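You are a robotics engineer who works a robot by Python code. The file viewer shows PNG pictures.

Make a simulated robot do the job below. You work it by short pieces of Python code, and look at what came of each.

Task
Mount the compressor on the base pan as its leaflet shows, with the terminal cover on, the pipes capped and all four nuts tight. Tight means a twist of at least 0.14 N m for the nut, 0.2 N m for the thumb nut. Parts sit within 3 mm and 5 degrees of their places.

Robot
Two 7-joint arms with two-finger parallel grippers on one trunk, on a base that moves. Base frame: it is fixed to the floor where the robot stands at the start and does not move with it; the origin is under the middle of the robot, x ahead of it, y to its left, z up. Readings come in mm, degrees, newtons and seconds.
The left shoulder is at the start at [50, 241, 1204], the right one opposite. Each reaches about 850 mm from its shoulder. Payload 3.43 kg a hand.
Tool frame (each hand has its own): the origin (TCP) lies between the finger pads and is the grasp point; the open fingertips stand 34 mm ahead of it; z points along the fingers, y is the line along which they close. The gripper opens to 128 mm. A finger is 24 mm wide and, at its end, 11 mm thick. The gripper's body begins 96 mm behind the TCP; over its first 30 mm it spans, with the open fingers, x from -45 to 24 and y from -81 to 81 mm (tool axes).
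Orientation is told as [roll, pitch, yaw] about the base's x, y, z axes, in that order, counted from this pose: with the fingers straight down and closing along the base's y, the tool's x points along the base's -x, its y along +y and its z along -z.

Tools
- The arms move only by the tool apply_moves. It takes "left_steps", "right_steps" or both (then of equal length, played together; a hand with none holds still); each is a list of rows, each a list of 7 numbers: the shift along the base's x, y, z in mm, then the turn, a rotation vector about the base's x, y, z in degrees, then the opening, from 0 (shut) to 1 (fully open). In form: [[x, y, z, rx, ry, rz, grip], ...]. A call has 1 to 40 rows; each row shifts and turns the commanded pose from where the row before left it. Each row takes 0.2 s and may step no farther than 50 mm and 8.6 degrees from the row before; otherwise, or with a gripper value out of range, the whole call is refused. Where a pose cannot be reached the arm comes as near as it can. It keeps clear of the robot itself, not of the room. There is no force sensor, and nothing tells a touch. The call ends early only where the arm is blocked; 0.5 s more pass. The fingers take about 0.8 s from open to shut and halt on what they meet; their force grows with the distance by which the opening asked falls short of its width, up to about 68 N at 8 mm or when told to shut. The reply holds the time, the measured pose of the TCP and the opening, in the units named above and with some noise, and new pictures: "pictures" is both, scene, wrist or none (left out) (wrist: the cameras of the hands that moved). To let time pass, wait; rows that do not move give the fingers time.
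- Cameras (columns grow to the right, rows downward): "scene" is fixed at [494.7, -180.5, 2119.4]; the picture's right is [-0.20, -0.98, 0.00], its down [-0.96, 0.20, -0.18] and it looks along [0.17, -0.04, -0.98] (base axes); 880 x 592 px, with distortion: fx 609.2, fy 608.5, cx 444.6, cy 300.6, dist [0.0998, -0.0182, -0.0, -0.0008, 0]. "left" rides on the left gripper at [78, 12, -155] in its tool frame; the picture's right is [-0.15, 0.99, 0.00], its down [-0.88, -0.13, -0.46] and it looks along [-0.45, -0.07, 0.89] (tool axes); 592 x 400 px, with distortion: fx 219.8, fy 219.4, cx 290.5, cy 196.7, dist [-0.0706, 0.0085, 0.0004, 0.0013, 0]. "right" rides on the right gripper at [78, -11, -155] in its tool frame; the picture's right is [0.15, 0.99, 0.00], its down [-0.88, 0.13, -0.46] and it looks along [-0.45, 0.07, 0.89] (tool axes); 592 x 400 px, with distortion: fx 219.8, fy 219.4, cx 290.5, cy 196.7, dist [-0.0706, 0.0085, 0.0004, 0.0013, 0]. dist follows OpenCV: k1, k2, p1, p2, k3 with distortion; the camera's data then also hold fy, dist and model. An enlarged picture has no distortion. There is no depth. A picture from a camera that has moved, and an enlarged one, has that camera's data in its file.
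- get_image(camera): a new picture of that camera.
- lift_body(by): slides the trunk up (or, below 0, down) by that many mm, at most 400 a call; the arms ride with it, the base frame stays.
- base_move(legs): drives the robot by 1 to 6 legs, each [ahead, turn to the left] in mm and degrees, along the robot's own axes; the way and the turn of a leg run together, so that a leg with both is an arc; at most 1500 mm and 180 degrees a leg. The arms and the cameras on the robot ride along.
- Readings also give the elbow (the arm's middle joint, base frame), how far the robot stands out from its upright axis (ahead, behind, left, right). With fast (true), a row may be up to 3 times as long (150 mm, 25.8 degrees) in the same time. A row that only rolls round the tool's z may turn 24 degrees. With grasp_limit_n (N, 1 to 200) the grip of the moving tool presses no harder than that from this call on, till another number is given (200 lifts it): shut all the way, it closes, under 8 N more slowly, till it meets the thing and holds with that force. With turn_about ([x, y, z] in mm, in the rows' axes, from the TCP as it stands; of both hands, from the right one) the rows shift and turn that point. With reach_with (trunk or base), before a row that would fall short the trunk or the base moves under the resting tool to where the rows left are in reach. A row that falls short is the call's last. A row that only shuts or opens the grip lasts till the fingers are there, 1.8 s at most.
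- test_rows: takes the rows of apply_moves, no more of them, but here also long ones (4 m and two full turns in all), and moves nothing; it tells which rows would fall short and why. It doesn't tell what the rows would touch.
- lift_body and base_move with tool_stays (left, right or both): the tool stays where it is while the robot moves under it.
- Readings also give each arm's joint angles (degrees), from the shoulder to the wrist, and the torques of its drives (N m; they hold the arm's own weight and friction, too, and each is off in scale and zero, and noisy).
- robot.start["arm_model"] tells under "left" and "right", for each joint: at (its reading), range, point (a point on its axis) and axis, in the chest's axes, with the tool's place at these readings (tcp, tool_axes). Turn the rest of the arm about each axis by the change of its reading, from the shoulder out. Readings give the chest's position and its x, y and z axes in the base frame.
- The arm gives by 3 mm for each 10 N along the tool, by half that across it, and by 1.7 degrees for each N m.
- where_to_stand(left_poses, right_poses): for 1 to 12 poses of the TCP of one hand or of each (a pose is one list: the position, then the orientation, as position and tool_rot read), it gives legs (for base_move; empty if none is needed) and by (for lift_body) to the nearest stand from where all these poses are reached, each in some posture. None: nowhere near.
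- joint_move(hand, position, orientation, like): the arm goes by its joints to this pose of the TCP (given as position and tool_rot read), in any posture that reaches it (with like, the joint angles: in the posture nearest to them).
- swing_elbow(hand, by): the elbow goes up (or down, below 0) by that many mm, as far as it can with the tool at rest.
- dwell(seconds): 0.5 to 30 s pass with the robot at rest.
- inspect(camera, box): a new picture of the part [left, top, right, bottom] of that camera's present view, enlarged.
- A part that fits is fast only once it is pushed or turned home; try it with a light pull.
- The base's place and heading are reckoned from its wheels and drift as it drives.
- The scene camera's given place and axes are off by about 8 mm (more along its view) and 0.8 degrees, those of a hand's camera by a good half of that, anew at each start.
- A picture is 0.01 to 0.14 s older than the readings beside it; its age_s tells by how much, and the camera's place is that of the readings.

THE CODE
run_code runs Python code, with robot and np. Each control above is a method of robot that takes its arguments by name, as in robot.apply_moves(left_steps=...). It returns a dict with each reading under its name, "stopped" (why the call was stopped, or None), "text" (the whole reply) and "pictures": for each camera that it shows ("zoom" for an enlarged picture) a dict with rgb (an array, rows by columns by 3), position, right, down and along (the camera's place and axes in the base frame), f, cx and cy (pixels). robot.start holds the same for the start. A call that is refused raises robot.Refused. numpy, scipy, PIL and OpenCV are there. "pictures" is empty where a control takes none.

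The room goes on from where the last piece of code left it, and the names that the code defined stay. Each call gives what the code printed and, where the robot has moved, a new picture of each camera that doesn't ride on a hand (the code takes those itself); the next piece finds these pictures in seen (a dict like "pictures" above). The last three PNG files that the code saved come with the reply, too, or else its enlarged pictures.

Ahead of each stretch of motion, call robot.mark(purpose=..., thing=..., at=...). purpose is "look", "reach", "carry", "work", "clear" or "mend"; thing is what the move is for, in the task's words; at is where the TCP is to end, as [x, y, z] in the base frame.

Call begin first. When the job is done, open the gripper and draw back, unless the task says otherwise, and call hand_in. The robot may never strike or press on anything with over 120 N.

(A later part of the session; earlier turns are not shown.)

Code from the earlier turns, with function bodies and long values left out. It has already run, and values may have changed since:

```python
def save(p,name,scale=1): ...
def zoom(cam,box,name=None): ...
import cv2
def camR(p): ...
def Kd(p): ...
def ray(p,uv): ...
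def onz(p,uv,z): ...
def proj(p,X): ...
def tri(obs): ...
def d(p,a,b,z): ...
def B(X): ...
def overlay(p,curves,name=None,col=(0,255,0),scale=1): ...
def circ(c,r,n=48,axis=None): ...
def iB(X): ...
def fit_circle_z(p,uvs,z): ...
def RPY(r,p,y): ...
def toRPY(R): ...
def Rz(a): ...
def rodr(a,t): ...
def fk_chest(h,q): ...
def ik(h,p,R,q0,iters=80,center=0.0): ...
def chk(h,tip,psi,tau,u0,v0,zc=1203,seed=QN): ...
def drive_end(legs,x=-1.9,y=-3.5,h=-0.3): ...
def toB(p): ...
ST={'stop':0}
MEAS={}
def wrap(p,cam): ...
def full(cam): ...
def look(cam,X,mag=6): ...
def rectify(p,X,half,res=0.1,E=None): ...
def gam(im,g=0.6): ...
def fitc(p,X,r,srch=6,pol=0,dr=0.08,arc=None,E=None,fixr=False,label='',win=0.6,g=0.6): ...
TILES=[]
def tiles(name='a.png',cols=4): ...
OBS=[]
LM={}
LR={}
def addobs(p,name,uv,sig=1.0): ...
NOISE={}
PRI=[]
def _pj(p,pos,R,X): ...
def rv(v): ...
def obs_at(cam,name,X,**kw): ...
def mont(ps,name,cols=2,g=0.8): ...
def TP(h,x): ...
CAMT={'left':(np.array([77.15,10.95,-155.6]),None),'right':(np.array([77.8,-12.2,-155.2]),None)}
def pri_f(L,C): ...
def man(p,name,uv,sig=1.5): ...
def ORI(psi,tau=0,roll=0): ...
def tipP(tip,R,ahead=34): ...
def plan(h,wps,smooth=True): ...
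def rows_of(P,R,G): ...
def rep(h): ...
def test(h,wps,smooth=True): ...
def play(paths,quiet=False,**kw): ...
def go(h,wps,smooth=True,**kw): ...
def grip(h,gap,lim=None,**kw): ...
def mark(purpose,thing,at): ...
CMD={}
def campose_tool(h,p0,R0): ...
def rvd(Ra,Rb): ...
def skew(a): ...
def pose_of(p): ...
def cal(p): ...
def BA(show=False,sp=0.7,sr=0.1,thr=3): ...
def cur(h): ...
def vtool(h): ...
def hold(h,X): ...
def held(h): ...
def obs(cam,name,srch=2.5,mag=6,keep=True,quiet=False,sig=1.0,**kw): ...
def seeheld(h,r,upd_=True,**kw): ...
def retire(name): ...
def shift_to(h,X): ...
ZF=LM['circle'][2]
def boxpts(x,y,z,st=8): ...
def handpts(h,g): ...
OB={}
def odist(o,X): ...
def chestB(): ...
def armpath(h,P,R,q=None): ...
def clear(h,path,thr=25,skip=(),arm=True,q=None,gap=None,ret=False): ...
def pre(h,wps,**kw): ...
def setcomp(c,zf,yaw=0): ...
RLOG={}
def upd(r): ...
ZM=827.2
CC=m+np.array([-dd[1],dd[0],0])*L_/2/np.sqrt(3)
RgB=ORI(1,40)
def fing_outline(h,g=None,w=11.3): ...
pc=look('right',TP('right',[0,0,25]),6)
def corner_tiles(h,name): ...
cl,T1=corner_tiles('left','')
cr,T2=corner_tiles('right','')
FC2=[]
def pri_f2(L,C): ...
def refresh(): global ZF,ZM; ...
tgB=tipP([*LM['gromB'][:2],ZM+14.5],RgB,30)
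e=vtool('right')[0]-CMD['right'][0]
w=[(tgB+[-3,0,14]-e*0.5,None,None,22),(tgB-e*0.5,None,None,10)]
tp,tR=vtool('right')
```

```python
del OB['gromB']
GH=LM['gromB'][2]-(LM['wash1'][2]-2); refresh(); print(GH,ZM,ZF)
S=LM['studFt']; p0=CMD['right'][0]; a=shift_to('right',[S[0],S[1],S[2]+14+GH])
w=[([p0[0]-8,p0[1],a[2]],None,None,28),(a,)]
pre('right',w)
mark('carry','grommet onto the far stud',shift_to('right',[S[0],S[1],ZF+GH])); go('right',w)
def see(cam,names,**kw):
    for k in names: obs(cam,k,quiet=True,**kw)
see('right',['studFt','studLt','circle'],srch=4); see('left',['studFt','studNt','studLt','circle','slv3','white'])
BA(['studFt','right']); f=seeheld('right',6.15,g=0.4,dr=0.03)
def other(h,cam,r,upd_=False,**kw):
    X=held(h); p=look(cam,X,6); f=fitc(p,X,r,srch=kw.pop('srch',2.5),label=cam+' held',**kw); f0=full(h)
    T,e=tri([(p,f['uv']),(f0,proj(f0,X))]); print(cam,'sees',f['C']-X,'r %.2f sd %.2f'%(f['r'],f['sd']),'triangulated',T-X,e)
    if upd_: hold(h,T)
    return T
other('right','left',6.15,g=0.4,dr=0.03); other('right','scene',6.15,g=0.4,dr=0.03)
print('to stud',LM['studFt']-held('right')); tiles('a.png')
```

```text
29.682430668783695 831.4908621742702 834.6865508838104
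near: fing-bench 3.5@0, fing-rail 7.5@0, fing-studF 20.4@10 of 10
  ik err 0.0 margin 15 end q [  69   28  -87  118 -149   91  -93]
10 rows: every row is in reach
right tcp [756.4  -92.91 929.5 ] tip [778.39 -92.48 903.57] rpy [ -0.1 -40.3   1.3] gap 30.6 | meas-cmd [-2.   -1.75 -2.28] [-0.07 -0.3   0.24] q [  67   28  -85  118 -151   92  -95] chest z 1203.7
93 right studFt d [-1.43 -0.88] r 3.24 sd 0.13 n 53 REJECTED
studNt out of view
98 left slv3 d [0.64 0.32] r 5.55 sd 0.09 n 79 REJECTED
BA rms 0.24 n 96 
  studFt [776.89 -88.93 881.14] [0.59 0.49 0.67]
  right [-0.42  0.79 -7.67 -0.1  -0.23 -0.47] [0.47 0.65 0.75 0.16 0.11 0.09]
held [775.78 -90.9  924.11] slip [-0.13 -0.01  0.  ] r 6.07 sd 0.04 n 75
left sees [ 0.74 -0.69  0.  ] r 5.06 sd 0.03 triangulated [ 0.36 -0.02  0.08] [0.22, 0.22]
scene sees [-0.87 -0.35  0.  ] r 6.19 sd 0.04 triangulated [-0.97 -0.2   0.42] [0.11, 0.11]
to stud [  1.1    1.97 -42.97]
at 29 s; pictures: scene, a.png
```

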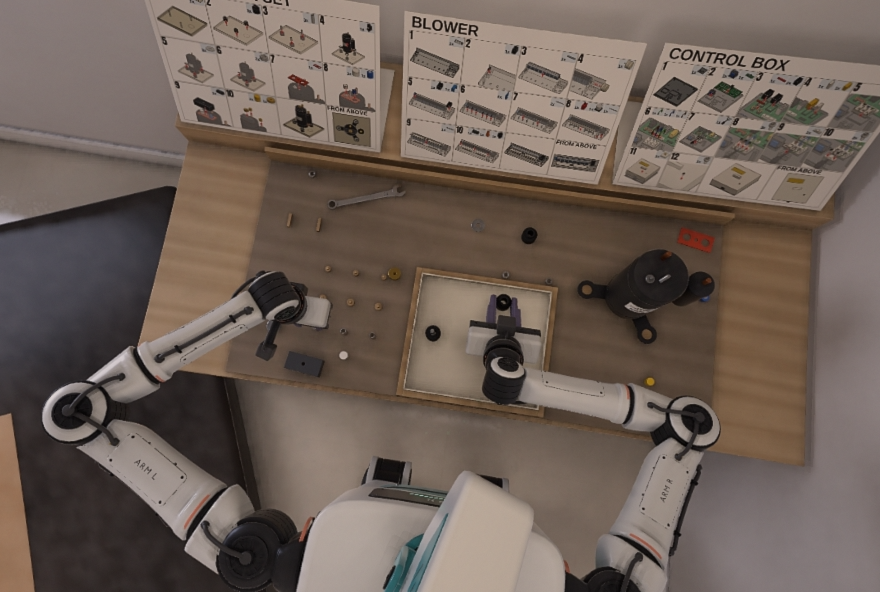

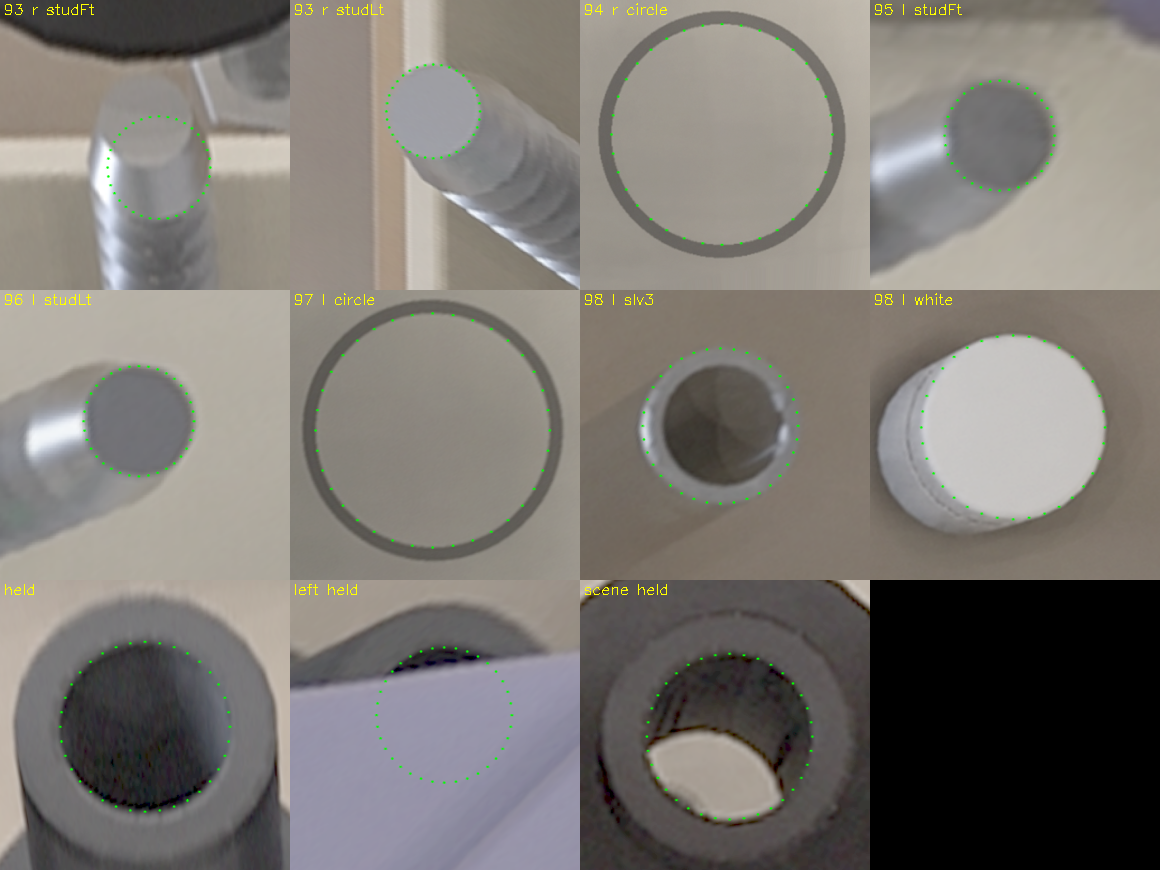

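```python
other('right','scene',6.15,g=0.4,dr=0.03,upd_=True); TILES.clear(); refresh()
S=LM['studFt']; GH=LM['gromB'][2]-ZM+0.3
a=shift_to('right',[S[0],S[1],S[2]+4+GH]); b=shift_to('right',[S[0],S[1],ZF+GH+2.5])
go('right',[(a,None,None,8),(a-[0,0,5],None,None,6),(b,None,None,14)])
see('right',['studLt','circle','studFt']); BA(); seeheld('right',6.1,g=0.4,dr=0.03,arc=[(-20,200)],upd_=False); print('to stud',LM['studFt']-held('right'),'above floor',held('right')[2]-GH-ZF)
def scene_centre(name,ztop):
    S=LM[name]; p=look('scene',S,8)
    f2=fitc(p,[S[0],S[1],ztop],9,srch=2.5,dr=0.03,g=0.4,label='boss'); f3=fitc(p,S,2.95,srch=0.8,dr=0.04,label='stud',g=1.2)
    print('scene: boss',f2['C']-S,'r %.2f sd %.2f'%(f2['r'],f2['sd']),'stud',f3['C']-S,'r %.2f sd %.2f'%(f3['r'],f3['sd'])); return f2['C']-f3['C']
scene_centre('studFt',held('right')[2]); tiles('a.png',3)
```

```text
scene sees [-0.86 -0.35  0.  ] r 6.19 sd 0.04 triangulated [-0.97 -0.2   0.42] [0.11, 0.11]
right tcp [758.2  -87.36 873.5 ] tip [780.14 -87.04 847.53] rpy [ -0.3 -40.2   1.3] gap 30.6 | meas-cmd [-2.27  1.63 -1.66] [-0.23 -0.2   0.11] q [  63   27  -90  113 -157   86  -92] chest z 1203.7
99 right studLt d [-0.38 -0.63] r 2.88 sd 0.20 n 73 REJECTED
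100 right studFt d [0.09 0.03] r 2.68 sd 0.06 n 59 REJECTED
BA rms 0.23 n 97 
held [775.8  -87.29 869.07] slip [-0.32  0.03  0.  ] r 6.03 sd 0.09 n 67
to stud [ 0.81 -1.8  12.49] above floor 3.652963208543838
scene: boss [ -0.38   2.02 -12.49] r 9.25 sd 0.10 stud [ 0.35 -0.29  0.  ] r 3.32 sd 0.09
at 31 s; pictures: scene, a.png
```

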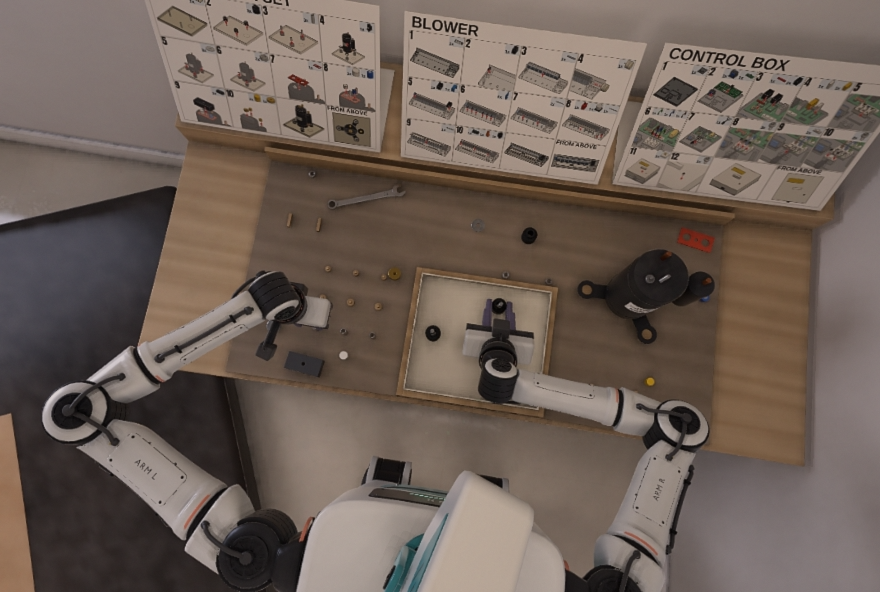

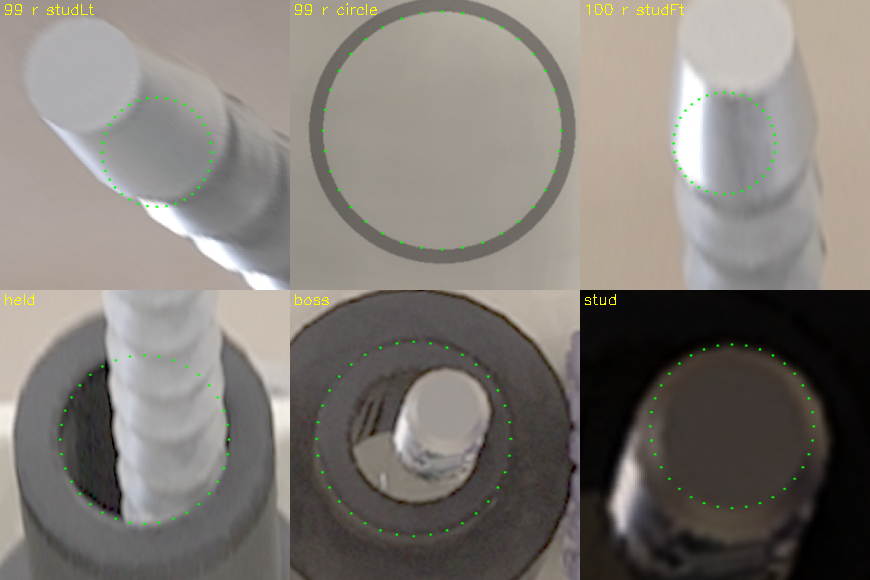

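```python
src=open('lib1.py').read(); i=src.index('def fitc'); j=src.index('TILES=[]')
fs=src[i:j].replace("win=0.6,g=0.6):","win=0.6,g=0.6,flat=0):\n    v_=np.array(X,float)-p['position']; nrm=np.array([0,0,1.]) if E is None else np.cross(*E); cz=abs(v_@nrm)/np.linalg.norm(v_)\n    if srch>=2: srch=min(srch*max(1,0.7/cz),srch+5)")
fs=fs.replace("        k=np.unravel_index(acc.argmax()","        if flat:\n            gm=np.sqrt(np.sqrt((gx**2+gy**2).mean(-1))); kr=int(0.72*rr/res); ker=cv2.getStructuringElement(cv2.MORPH_ELLIPSE,(2*kr+1,2*kr+1)).astype(np.float32)\n            acc-=flat*len(cs[::2])*cv2.filter2D(gm,-1,ker/ker.sum())[n-m:n+m+1,n-m:n+m+1]\n        k=np.unravel_index(acc.argmax()").replace("best=(-1,)","best=(-1e9,)")
exec(fs); open('fitc.py','w').write(fs)
for k in ('studLt','studFt','studNt'): LR[k]=(2.95,{'dr':0.04,'flat':1.5,'win':0.35,'g':1.0})
see('right',['studLt','studFt']); BA(['studFt','circle','right','left']); refresh()
seeheld('right',6.1,g=0.4,dr=0.02,arc=[(-20,200)],upd_=False); print('to stud',LM['studFt']-held('right'),'above floor',held('right')[2]-GH-ZF, GH)
for k in NOISE:
    if k[0]=='right': print(k,NOISE[k])
tiles('a.png')
```

```text
BA rms 0.23 n 99 
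  studFt [776.85 -89.14 881.71] [0.56 0.35 0.59]
  circle [ 700.98 -126.35  836.06] [0.57 0.39 0.71]
  right [-0.31  0.62 -7.94 -0.15 -0.25 -0.5 ] [0.43 0.55 0.7  0.13 0.1  0.08]
  left [ 3.99 -4.01 -7.84  0.38  0.09  0.22] [0.35 0.48 0.7  0.12 0.08 0.07]
held [776.12 -87.31 868.67] slip [-0.33  0.03  0.  ] r 6.02 sd 0.08 n 67
to stud [ 0.39 -1.8  13.04] above floor 2.5507199278963526 30.054498726921725
('right', 1) [-0.16  0.19 -0.17 -0.04  0.02  0.01]
('right', 10) [ 0.84  0.49  0.17 -0.01 -0.01  0.02]
('right', 11) [-0.37  0.07 -0.42 -0.   -0.    0.  ]
('right', 12) [-0.68 -0.17 -0.19  0.04 -0.01 -0.03]
('right', 13) [-0.94 -0.14  0.44 -0.01  0.02  0.06]
('right', 14) [-0.52  0.74 -1.27  0.   -0.01 -0.01]
at 31 s; pictures: a.png
```

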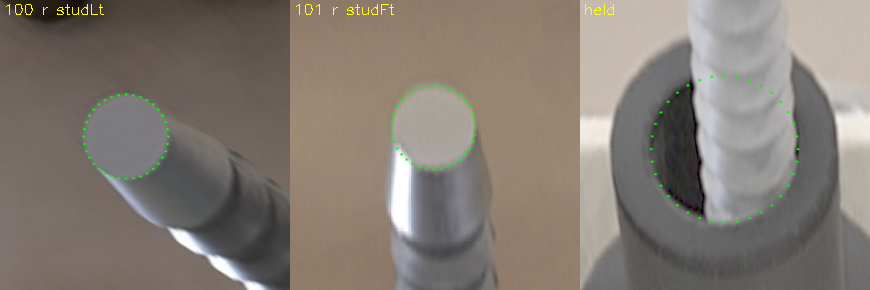

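```python
go('right',[(CMD['right'][0]+[0.5,-2.0,-1.5],None,None,2)])
see('right',['circle','studLt','studFt'],srch=2); BA(); seeheld('right',6.1,g=0.4,dr=0.02,arc=[(-20,200)],upd_=False); print('to stud',LM['studFt']-held('right'),'above floor',held('right')[2]-GH-ZF)
def scene_centre(name,ztop):
    S=LM[name]; p=look('scene',S,8)
    f2=fitc(p,[S[0],S[1],ztop],9,srch=1.9,dr=0.02,g=0.4,label='boss',pol=1,win=0.35); f1=fitc(p,[S[0],S[1],ztop],6.15,srch=1.9,dr=0.02,g=0.4,label='hole',win=0.4); f3=fitc(p,S,2.95,srch=0.8,dr=0.04,label='stud',g=1,flat=1.5,win=0.35)
    print('scene: boss',f2['C']-S,'r %.2f sd %.2f'%(f2['r'],f2['sd']),'hole',f1['C']-S,'r %.2f sd %.2f'%(f1['r'],f1['sd']),'stud',f3['C']-S,'r %.2f sd %.2f'%(f3['r'],f3['sd'])); return f2['C']-f3['C']
scene_centre('studFt',held('right')[2]); tiles('a.png',4)
print([ (np.array(RLOG[s]['right_joint angles'])) for s in (13,14,15)])
```

```text
right tcp [758.06 -90.18 872.1 ] tip [780.   -89.86 846.13] rpy [ -0.3 -40.2   1.3] gap 30.6 | meas-cmd [-2.91  0.81 -1.56] [-0.23 -0.2   0.11] q [  63   27  -90  113 -158   85  -92] chest z 1203.7
104 right studFt d [-0.02 -1.44] r 2.99 sd 0.12 n 58 REJECTED
BA rms 0.22 n 101 
held [776.7  -89.45 867.84] slip [-0.08  0.05  0.  ] r 6.11 sd 0.08 n 69
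to stud [ 0.01  0.31 14.28] above floor 1.72782375644681
scene: boss [  0.31  -0.29 -14.28] r 8.93 sd 0.04 hole [  0.35  -0.34 -14.28] r 6.22 sd 0.04 stud [ 0.55 -0.29  0.  ] r 3.06 sd 0.08
[array([  67.2,   28. ,  -85.1,  118.2, -150.7,   91.6,  -94.6]), array([  62.7,   26.9,  -90. ,  112.9, -157.3,   85.7,  -92.5]), array([  62.6,   27.3,  -90.1,  112.9, -157.5,   85.4,  -92.5])]
at 32 s; pictures: scene, a.png
```

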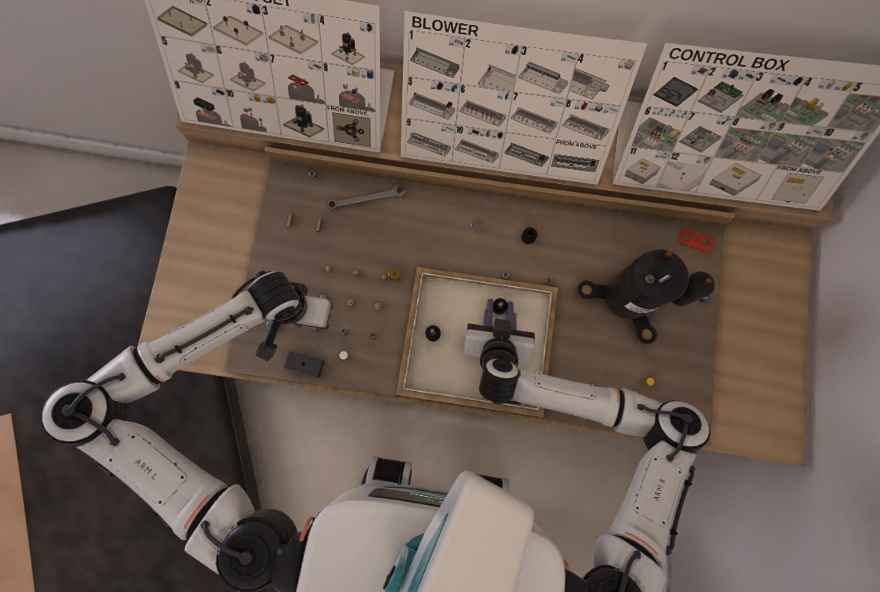

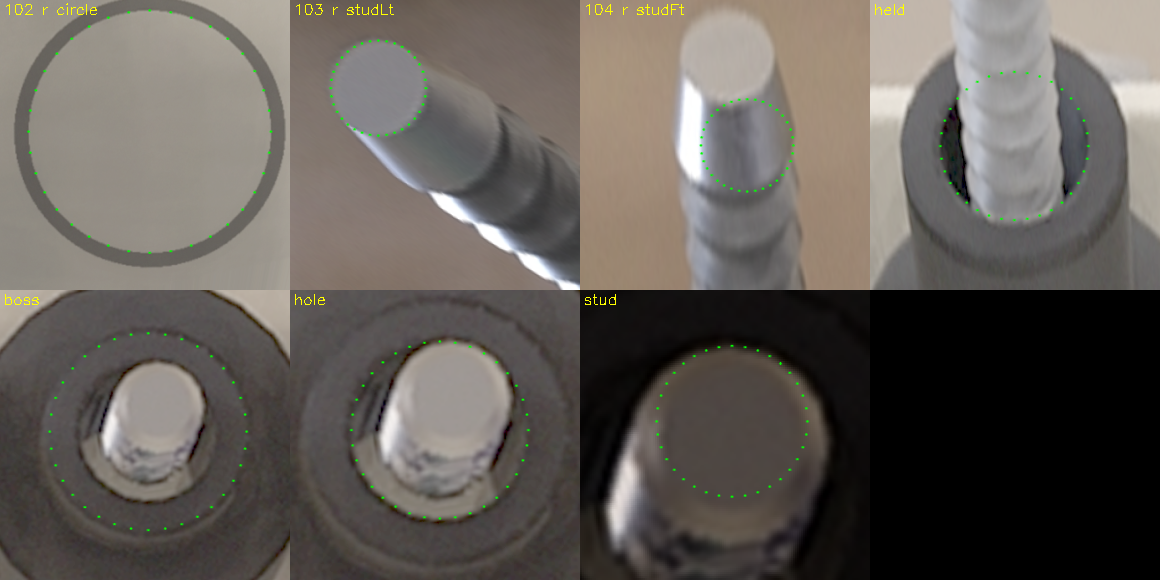

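```python
go('right',[(CMD['right'][0]+[0,0.1,-1.7],None,None,2)])
zt=held('right')[2]
RgC=ORI(10,20); tgC=tipP([*LM['gromC'][:2],ZM+14],RgC,28)
p0=CMD['right'][0]
mark('clear','grommet on the far stud',p0+[-8,0,52]); grip('right',46)
OB['gF']=('cyl',LM['studFt'],16,ZM,ZF+22); OB['gL']=('cyl',LM['studLt'],16,ZM,ZF+22)
w=[(p0+[-8,0,55],None,None,28),(tgC+[-14,-2,48],RgC,54)]
pre('right',w); mark('reach','grommet',tgC); go('right',w)
see('right',['gromC','wash3'],srch=3); see('right',['studFt']); BA(['gromC']); scene_centre('studFt',ZF+30); tiles('a.png',3)
```

```text
right tcp [759.41 -88.62 871.  ] tip [781.35 -88.3  845.03] rpy [ -0.3 -40.2   1.3] gap 30.6 | meas-cmd [-1.56  2.27 -0.96] [-0.23 -0.2   0.11] q [  62   27  -90  113 -158   85  -92] chest z 1203.7
right tcp [759.41 -88.62 870.9 ] tip [781.35 -88.3  844.93] rpy [ -0.3 -40.2   1.3] gap 45.9 | meas-cmd [-1.56  2.27 -1.06] [-0.23 -0.2   0.11] q [  62   27  -90  113 -158   85  -92] chest z 1203.7
near: fing-gF 5.6@0, fing-bench 6.6@0, fing-studF 16.2@3 of 9
  ik err 0.0 margin 7 end q [  77   18  -78   63 -116   75 -144]
9 rows: every row is in reach
right tcp [ 917.96 -133.14  920.1 ] tip [ 929.34 -131.02  888.13] rpy [  0.3 -19.9   9.7] gap 53.8 | meas-cmd [-2.04  0.89 -0.18] [ 0.26  0.15 -0.2 ] q [  77   18  -78   64 -116   75 -144] chest z 1203.2
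BA rms 0.23 n 104 
  gromC [ 943.58 -130.65  861.86] [0.7  0.38 0.6 ]
scene: boss [  0.49  -0.48 -15.99] r 8.94 sd 0.05 hole [  0.63  -0.54 -15.99] r 6.27 sd 0.04 stud [-0.05 -0.35  0.  ] r 2.96 sd 0.02
at 35 s; pictures: scene, a.png
```

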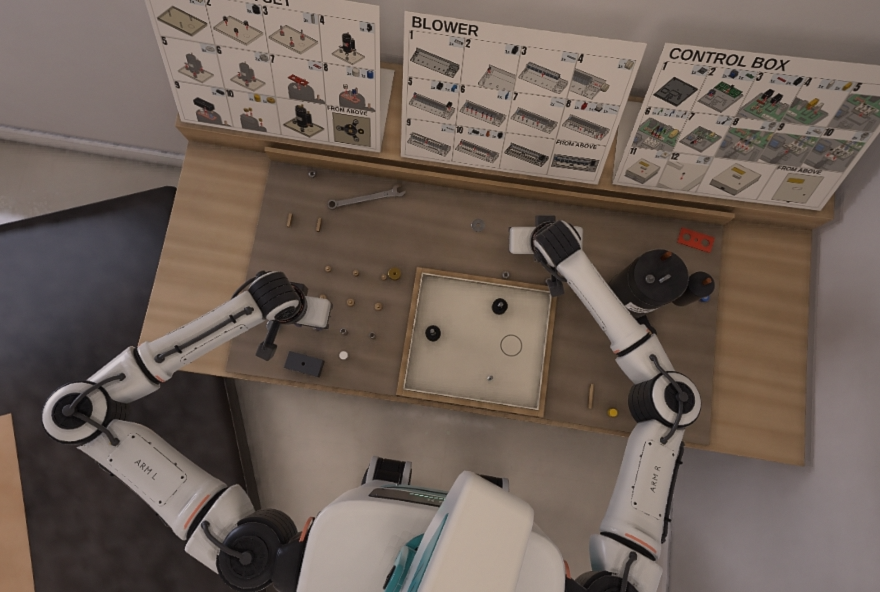

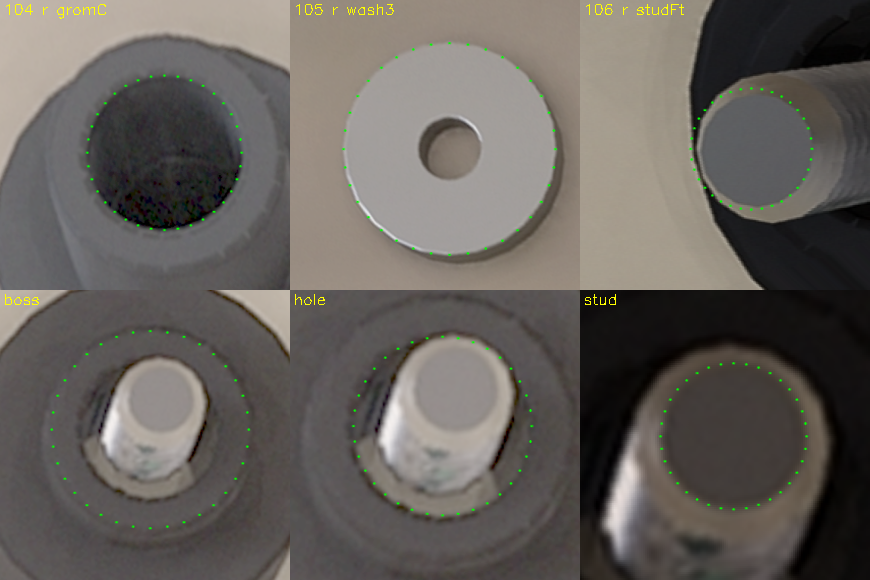

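```python
OBS[106]['on']=False
for o in OBS:
    if o['p']['cam']=='scene' and o['name'].startswith('stud'): o['on']=False
for k in ('studLt','studFt','studNt'): obs('scene',k,srch=1,mag=8,sig=0.7)
BA(); refresh(); TILES.clear()
tgC=tipP([*LM['gromC'][:2],ZM+14],RgC,28); e=vtool('right')[0]-CMD['right'][0]; print(e)
del OB['gromC']
go('right',[(tgC+[-2,0,14]-e*0.7,None,None,22),(tgC-e*0.7,None,None,10)])
see('right',['gromC','wash3']); BA(); tp,tR=vtool('right'); print('axis in tool',(np.array([*LM['gromC'][:2],ZM+14])-tp)@tR)
pc=cur('right'); grip('right',0,lim=20)
see('right',['wash3']); BA(); hold('right',LM['gromC']); seeheld('right',6.15,g=0.4,dr=0.02)
GH=LM['gromC'][2]-ZM; print('GH',GH)
S=LM['studNt']; p0=CMD['right'][0]; a=shift_to('right',[S[0],S[1],S[2]+16+GH])
w=[([p0[0]-4,p0[1],a[2]+10],None,None,28),([680,a[1]-10,a[2]+8],),(a,)]
pre('right',w)
mark('carry','grommet onto the near stud',shift_to('right',[S[0],S[1],ZF+GH])); go('right',w)
see('right',['studNt','studLt','circle']); BA(); seeheld('right',6.15,g=0.4,dr=0.02); other('right','scene',6.15,g=0.4,dr=0.03)
print('to stud',LM['studNt']-held('right')); tiles('a.png')
```

```text
107 scene studLt d [0.06 0.07] r 3.39 sd 0.05 n 57 REJECTED
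107 scene studFt d [-0.05 -0.35] r 2.96 sd 0.01 n 75 
108 scene studNt d [-0.04 -0.16] r 2.94 sd 0.03 n 83 
BA rms 0.21 n 102 
[-2.18  0.76  0.33]
right tcp [ 933.8  -131.61  870.9 ] tip [ 945.2  -129.6   838.93] rpy [  0.1 -19.9   9.7] gap 53.8 | meas-cmd [-1.83  1.24 -1.03] [ 0.08  0.11 -0.27] q [  74   14  -80   54 -117   69 -148] chest z 1203.2
BA rms 0.22 n 104 
axis in tool [-0.98 -0.59 27.92]
right tcp [ 933.84 -131.7   870.7 ] tip [ 945.23 -129.69  838.73] rpy [  0.1 -19.9   9.7] gap 30.4 | meas-cmd [-1.79  1.14 -1.23] [ 0.08  0.11 -0.27] q [  74   14  -80   54 -117   69 -148] chest z 1203.2
BA rms 0.22 n 105 
held [ 944.31 -130.64  861.55] slip [0.35 0.42 0.  ] r 6.13 sd 0.03 n 71
GH 29.7022904044087
near: fing-bench 4.2@0, fing-studN 22.5@12 of 13
  ik err 0.0 margin 10 end q [  71   30  -83  134 -124  100  -91]
13 rows: every row is in reach
right tcp [612.45 -91.5  937.4 ] tip [623.89 -89.4  905.45] rpy [  0.2 -20.    9.8] gap 30.4 | meas-cmd [-3.15  2.5  -0.6 ] [ 0.19  0.03 -0.13] q [  70   29  -82  135 -125  101  -91] chest z 1203.6
112 right studNt d [6.36 1.06] r 8.22 sd 0.08 n 28 REJECTED
BA rms 0.24 n 107 
held [624.48 -90.25 927.73] slip [-0.09 -0.02  0.  ] r 6.14 sd 0.04 n 86
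scene sees [-1.85 -0.81  0.  ] r 6.31 sd 0.11 triangulated [-2.03 -0.61  2.  ] [0.06, 0.06]
to stud [ -0.2   -1.48 -45.63]
at 42 s; pictures: scene, a.png
```

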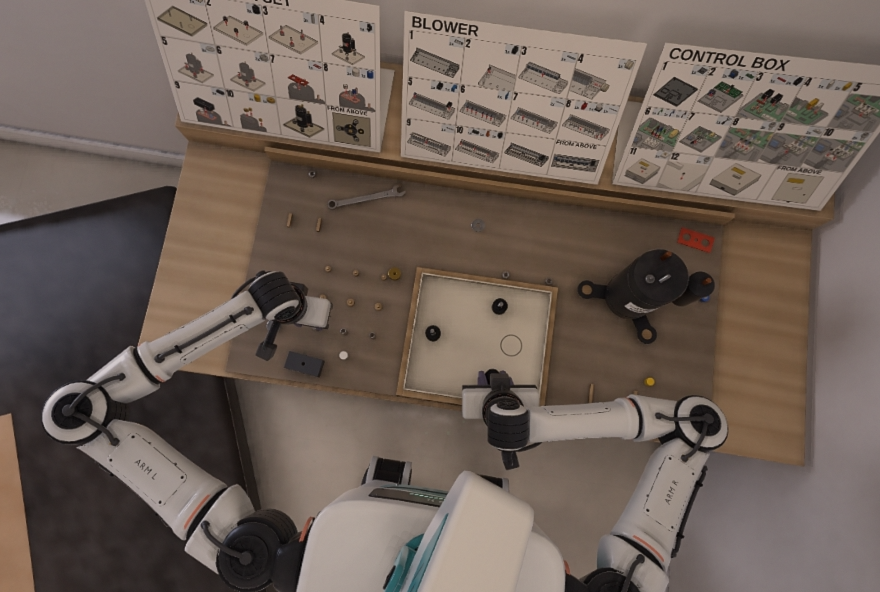

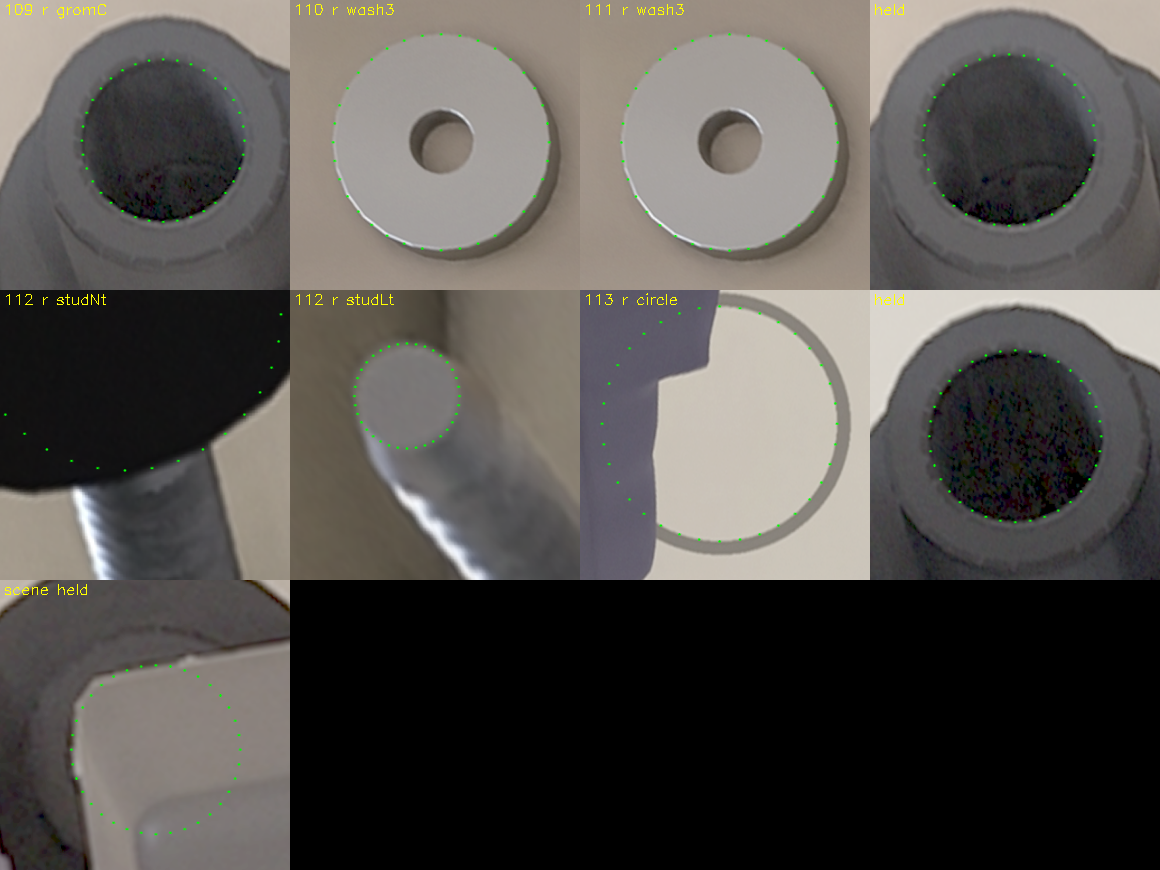

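```python
refresh(); S=LM['studNt']; GH=30.0
a=shift_to('right',[S[0],S[1],S[2]+4+GH]); b=shift_to('right',[S[0],S[1],ZF+GH+2.5])
go('right',[(a,None,None,8),(a-[0,0,5],None,None,6),(b,None,None,14)])
see('right',['studLt','studNt']); see('right',['circle'],arc=[(-90,80)]); BA(); seeheld('right',6.1,g=0.4,dr=0.02,arc=[(-20,200)],upd_=False); print('to stud',LM['studNt']-held('right'),'above floor',held('right')[2]-GH-ZF)
tiles('a.png')
```

```text
right tcp [614.17 -94.17 877.6 ] tip [625.51 -92.15 845.61] rpy [  0.1 -19.8   9.8] gap 30.4 | meas-cmd [-1.22  1.31 -1.76] [ 0.06  0.21 -0.17] q [  64   31  -90  131 -135   94  -92] chest z 1203.6
114 right studLt d [1.19 0.34] r 2.82 sd 0.09 n 72 REJECTED
BA rms 0.23 n 109 
held [624.51 -92.3  868.02] slip [-0.87 -0.12  0.  ] r 5.56 sd 0.05 n 63
to stud [-1.04  0.51 14.06] above floor 1.4431832482972595
at 44 s; pictures: scene, a.png
```

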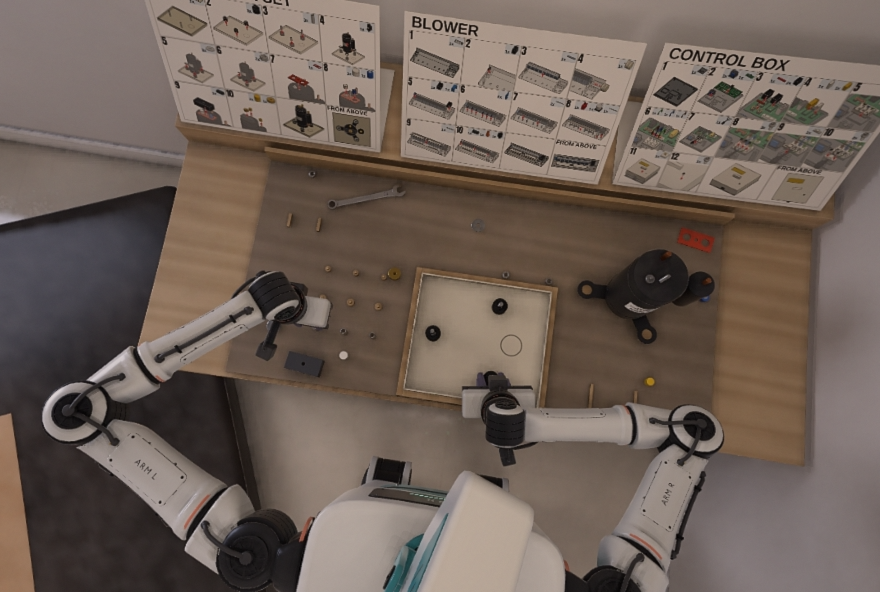

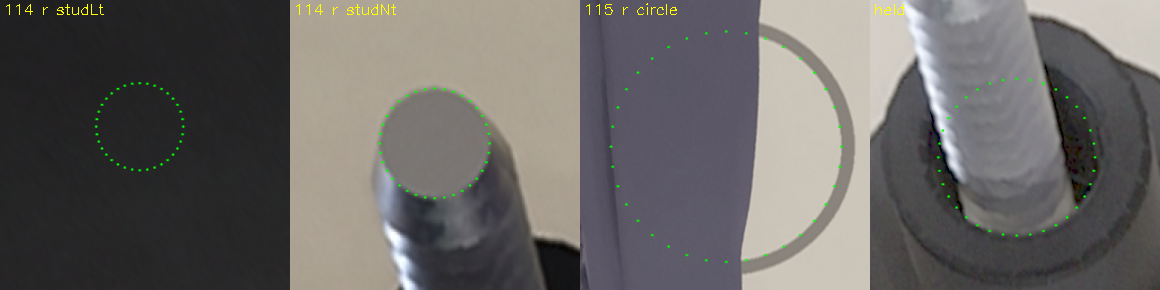

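```python
go('right',[(CMD['right'][0]+[-0.9,0.5,-1.3],None,None,2)])
def rel_centre(cam,name,ztop,arc=None):
    f=obs(cam,name,quiet=True); S=f['C']; p=f['p']
    f2=fitc(p,[S[0],S[1],ztop],9,srch=1.9,dr=0.02,g=0.4,label='boss',win=0.35,arc=arc); f1=fitc(p,[S[0],S[1],ztop],6.15,srch=1.9,dr=0.01,g=0.4,label='hole',win=0.3,arc=arc)
    print(cam,'boss',f2['C']-S,'r %.2f sd %.2f'%(f2['r'],f2['sd']),'hole',f1['C']-S,'r %.2f sd %.2f'%(f1['r'],f1['sd']))
see('right',['circle'],arc=[(-80,70)]); rel_centre('right','studNt',ZF+30,[(-60,200)]); BA(); print('to stud',LM['studNt']-held('right'),'above floor',held('right')[2]-GH-ZF)
tiles('a.png')
```

```text
right tcp [612.94 -94.3  877.  ] tip [624.28 -92.28 845.01] rpy [  0.1 -19.8   9.8] gap 30.4 | meas-cmd [-1.55  0.68 -1.06] [ 0.06  0.21 -0.17] q [  64   31  -90  131 -136   94  -92] chest z 1203.6
right boss [  0.98  -0.32 -15.5 ] r 9.35 sd 0.09 hole [  0.57  -0.54 -15.5 ] r 6.26 sd 0.06
BA rms 0.23 n 111 
to stud [-0.27  0.62 15.11] above floor 0.40522110457993676
at 44 s; pictures: scene, a.png
```

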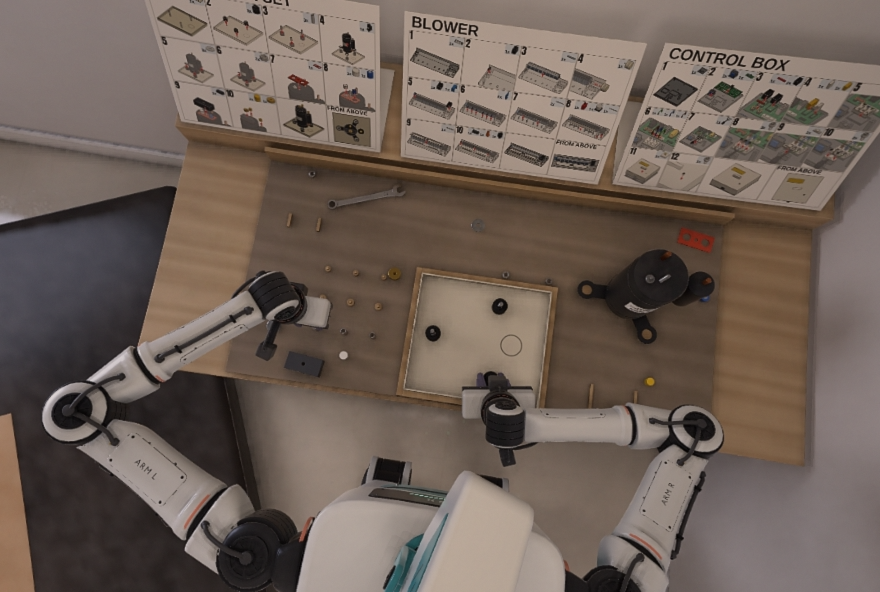

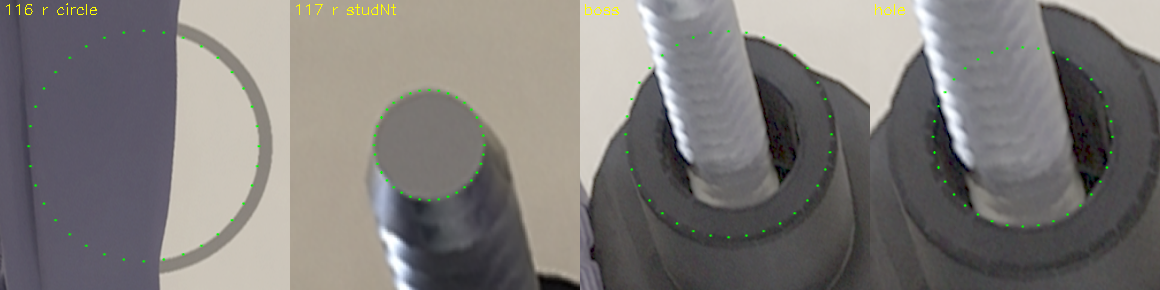

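```python
go('right',[(CMD['right'][0]+[-0.2,0.5,-0.4],None,None,2)])
OB['gN']=('cyl',LM['studNt'],16,ZM,ZF+22)
waitR=np.array([660,-345,1000.]); Rw=ORI(0,10)
mark('clear','grommet on the near stud',waitR); grip('right',46)
p0=CMD['right'][0]
w=[(p0+[0,0,58],None,None,28),(waitR,Rw,128)]
pre('right',w); go('right',w)
see('right',['studNt','studFt','studLt','circle','cap1','cap2'],srch=3); BA(['studNt','studFt','studLt','right'])
tiles('a.png',6)
scene_centre('studNt',ZF+30); scene_centre('studLt',ZF+30); tiles('b.png',6); save(full('right'),'c.png',1.5)
```

```text
right tcp [612.97 -93.22 877.5 ] tip [624.31 -91.21 845.51] rpy [  0.1 -19.8   9.8] gap 30.4 | meas-cmd [-1.32  1.26 -0.16] [ 0.06  0.21 -0.17] q [  64   30  -90  131 -136   94  -92] chest z 1203.6
right tcp [613.01 -93.32 877.4 ] tip [624.34 -91.3  845.41] rpy [  0.1 -19.8   9.8] gap 45.7 | meas-cmd [-1.29  1.16 -0.26] [ 0.06  0.21 -0.17] q [  64   30  -90  131 -136   94  -92] chest z 1203.6
near: fing-gN 5.9@0, fing-bench 10.2@0, fing-studN 15.4@3, fing-rimN 21.4@0 of 11
  ik err 0.0 margin 7 end q [  75   75  -67  126  -96   92 -130]
11 rows: every row is in reach
right tcp [ 658.49 -344.48  998.4 ] tip [ 664.51 -344.29  964.94] rpy [  0.3 -10.2   0.2] gap 128.0 | meas-cmd [-1.51  0.52 -1.6 ] [ 0.3  -0.2   0.25] q [  74   75  -67  126  -96   92 -131] chest z 1203.6
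BA rms 0.23 n 117 
  studNt [624.3  -91.62 882.09] [0.42 0.28 0.51]
  studFt [776.83 -89.33 882.07] [0.44 0.26 0.5 ]
  studLt [698.58  41.62 882.07] [0.39 0.26 0.5 ]
  right [-0.19  0.53 -8.41 -0.18 -0.27 -0.55] [0.33 0.42 0.61 0.09 0.07 0.06]
scene: boss [ -1.76  -0.18 -15.51] r 8.91 sd 0.03 hole [ -1.83  -0.21 -15.51] r 6.16 sd 0.04 stud [ 0.18 -0.48  0.  ] r 3.37 sd 0.06
scene: boss [ -0.88  -1.56 -15.49] r 8.90 sd 0.03 hole [ -0.96  -1.62 -15.49] r 6.12 sd 0.04 stud [0.22 0.17 0.  ] r 3.38 sd 0.04
at 48 s; pictures: scene, a.png, b.png, c.png
```

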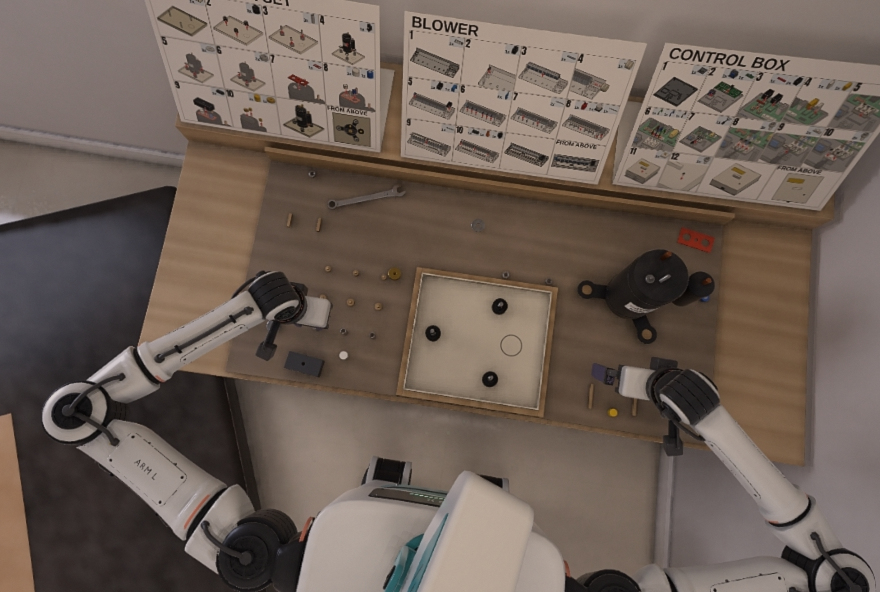

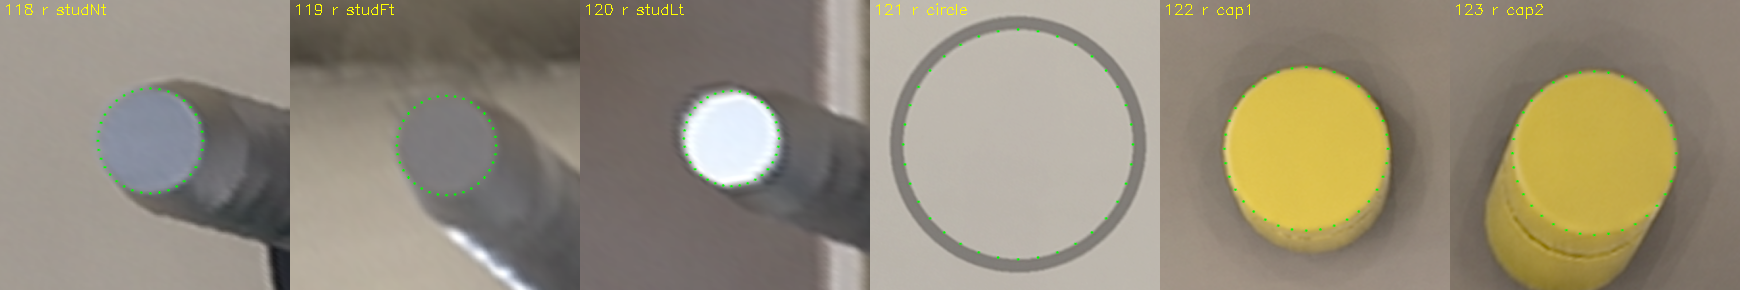

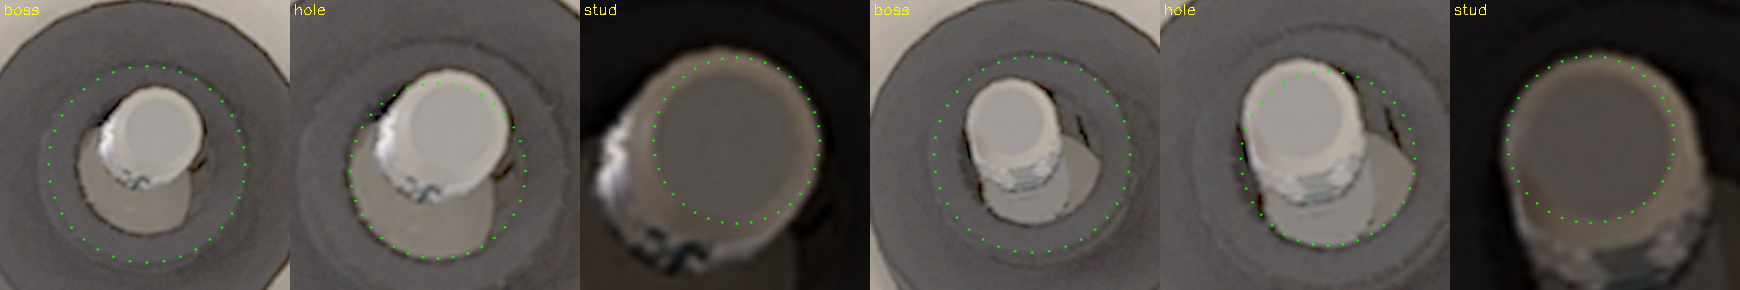

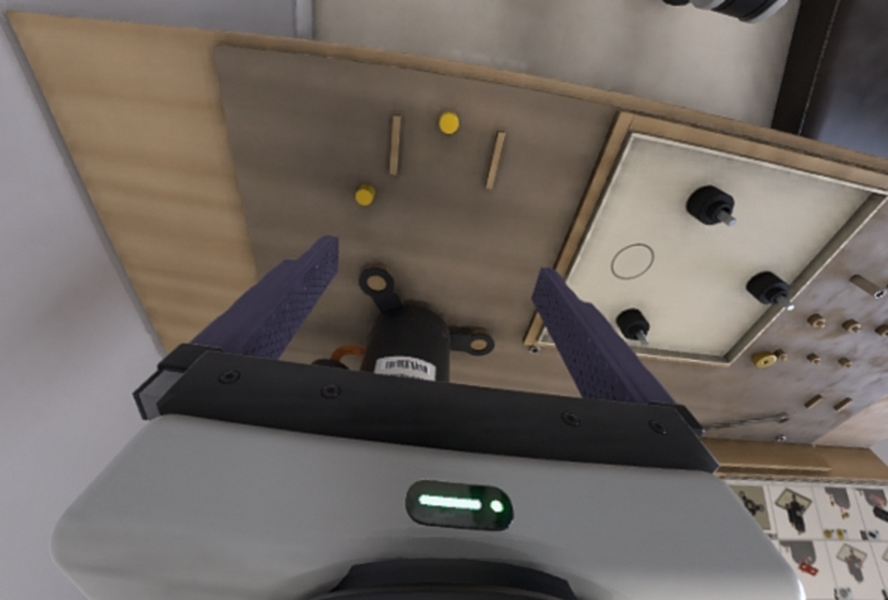

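```python
for k in 'NFL':
    S=LM['stud%st'%k]; X=np.array([S[0],S[1],ZF+30])
    ps=look('scene',X,8); f1=fitc(ps,X,6.15,srch=1.9,dr=0.02,g=0.4,label='s',win=0.4); ob=[(ps,f1['uv'])]
    for cam in ('right','left'):
        if cam=='left' and k=='N': continue
        p=look(cam,X,6); f2=fitc(p,f1['C'],6.15,srch=1.9,dr=0.02,g=0.4,label=cam,win=0.4); print(k,cam,f2['C']-f1['C'],f2['r'],f2['sd'],tri(ob+[(p,f2['uv'])]))
tiles('a.png',4); print(ZM,ZF,LM['gromA'],LM['slv1'])
```

```text
N right [ 0.16 -0.47  0.  ] 6.176833270098451 0.0590120701933995 (array([622.58, -91.89, 866.16]), [0.12, 0.12])
F right [-0.31 -0.37  0.  ] 6.086785538153389 0.060491104879531576 (array([777.35, -89.62, 866.2 ]), [0.04, 0.04])
F left [0.15 1.46 0.  ] 6.043340986164719 0.0651771950376019 (array([777.78, -89.56, 865.76]), [0.33, 0.33])
L right [-0.09 -0.38  0.  ] 6.110779498820248 0.07428958770242616 (array([697.71,  40.03, 866.31]), [0.01, 0.01])
L left [0.41 1.08 0.  ] 6.101262658235558 0.07972631737794415 (array([698.11,  40.14, 865.77]), [0.34, 0.34])
831.622830600196 836.5815563611098 [761.45 263.57 861.69] [669.85 283.41 864.02]
at 48 s; pictures: a.png
```

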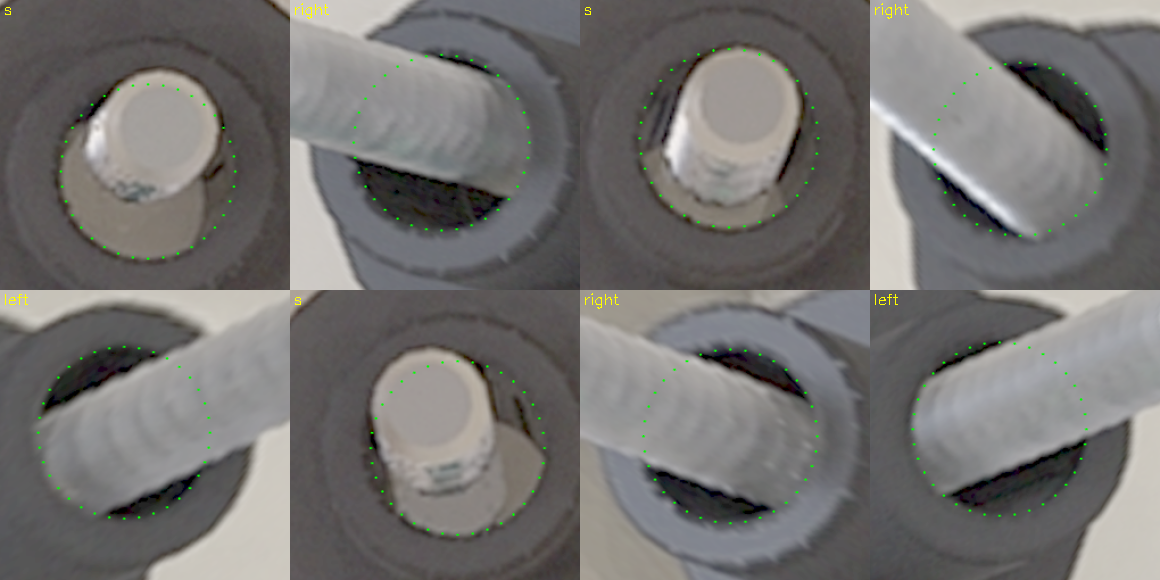

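```python
ZF=836.1; GT=866.1
def refresh():
    global ZM,ZF,GT
    ZM=LM['wash1'][2]-2; ZF=LM['studLt'][2]-46; GT=ZF+30
    OB['bench']=('box',(555,-760,0),(1300,700,ZM))
    for k in 'LFN': OB['stud'+k]=('cyl',LM['stud'+k+'t'],4,ZM,LM['studLt'][2])
def err(h): return vtool(h)[0]-CMD[h][0]
LR['slv1']=LR['slv2']=LR['slv3']=(5.57,{'dr':0.02,'pol':1})
see('left',['slv1','slv2','white','wash1']); BA(['slv1']); refresh(); TILES.clear()
Rg=ORI(0); tg=tipP(LM['slv1']-[0,0,12],Rg); e=err('left'); print(e)
mark('reach','sleeve',tg); go('left',[(tg-e*0.7,Rg,None,16)])
see('left',['slv1','slv2','slv3','white','wash1']); BA(); tp,tR=vtool('left'); print('top in tool',(LM['slv1']-tp)@tR)
tiles('a.png',5)
```

```text
BA rms 0.23 n 121 
  slv1 [669.91 283.42 864.03] [0.4  0.31 0.55]
[ 0.58  0.94 -0.45]
left tcp [669.91 283.38 887.1 ] tip [669.85 283.26 853.1 ] rpy [-0.2  0.1 -0.2] gap 30.5 | meas-cmd [0.42 0.63 0.76] [-0.2  0.1 -0.2] q [ 85  66 -99 113  82 -78  48] chest z 1203.6
BA rms 0.23 n 126 
top in tool [-0.79  0.05 23.05]
at 50 s; pictures: scene, a.png
```

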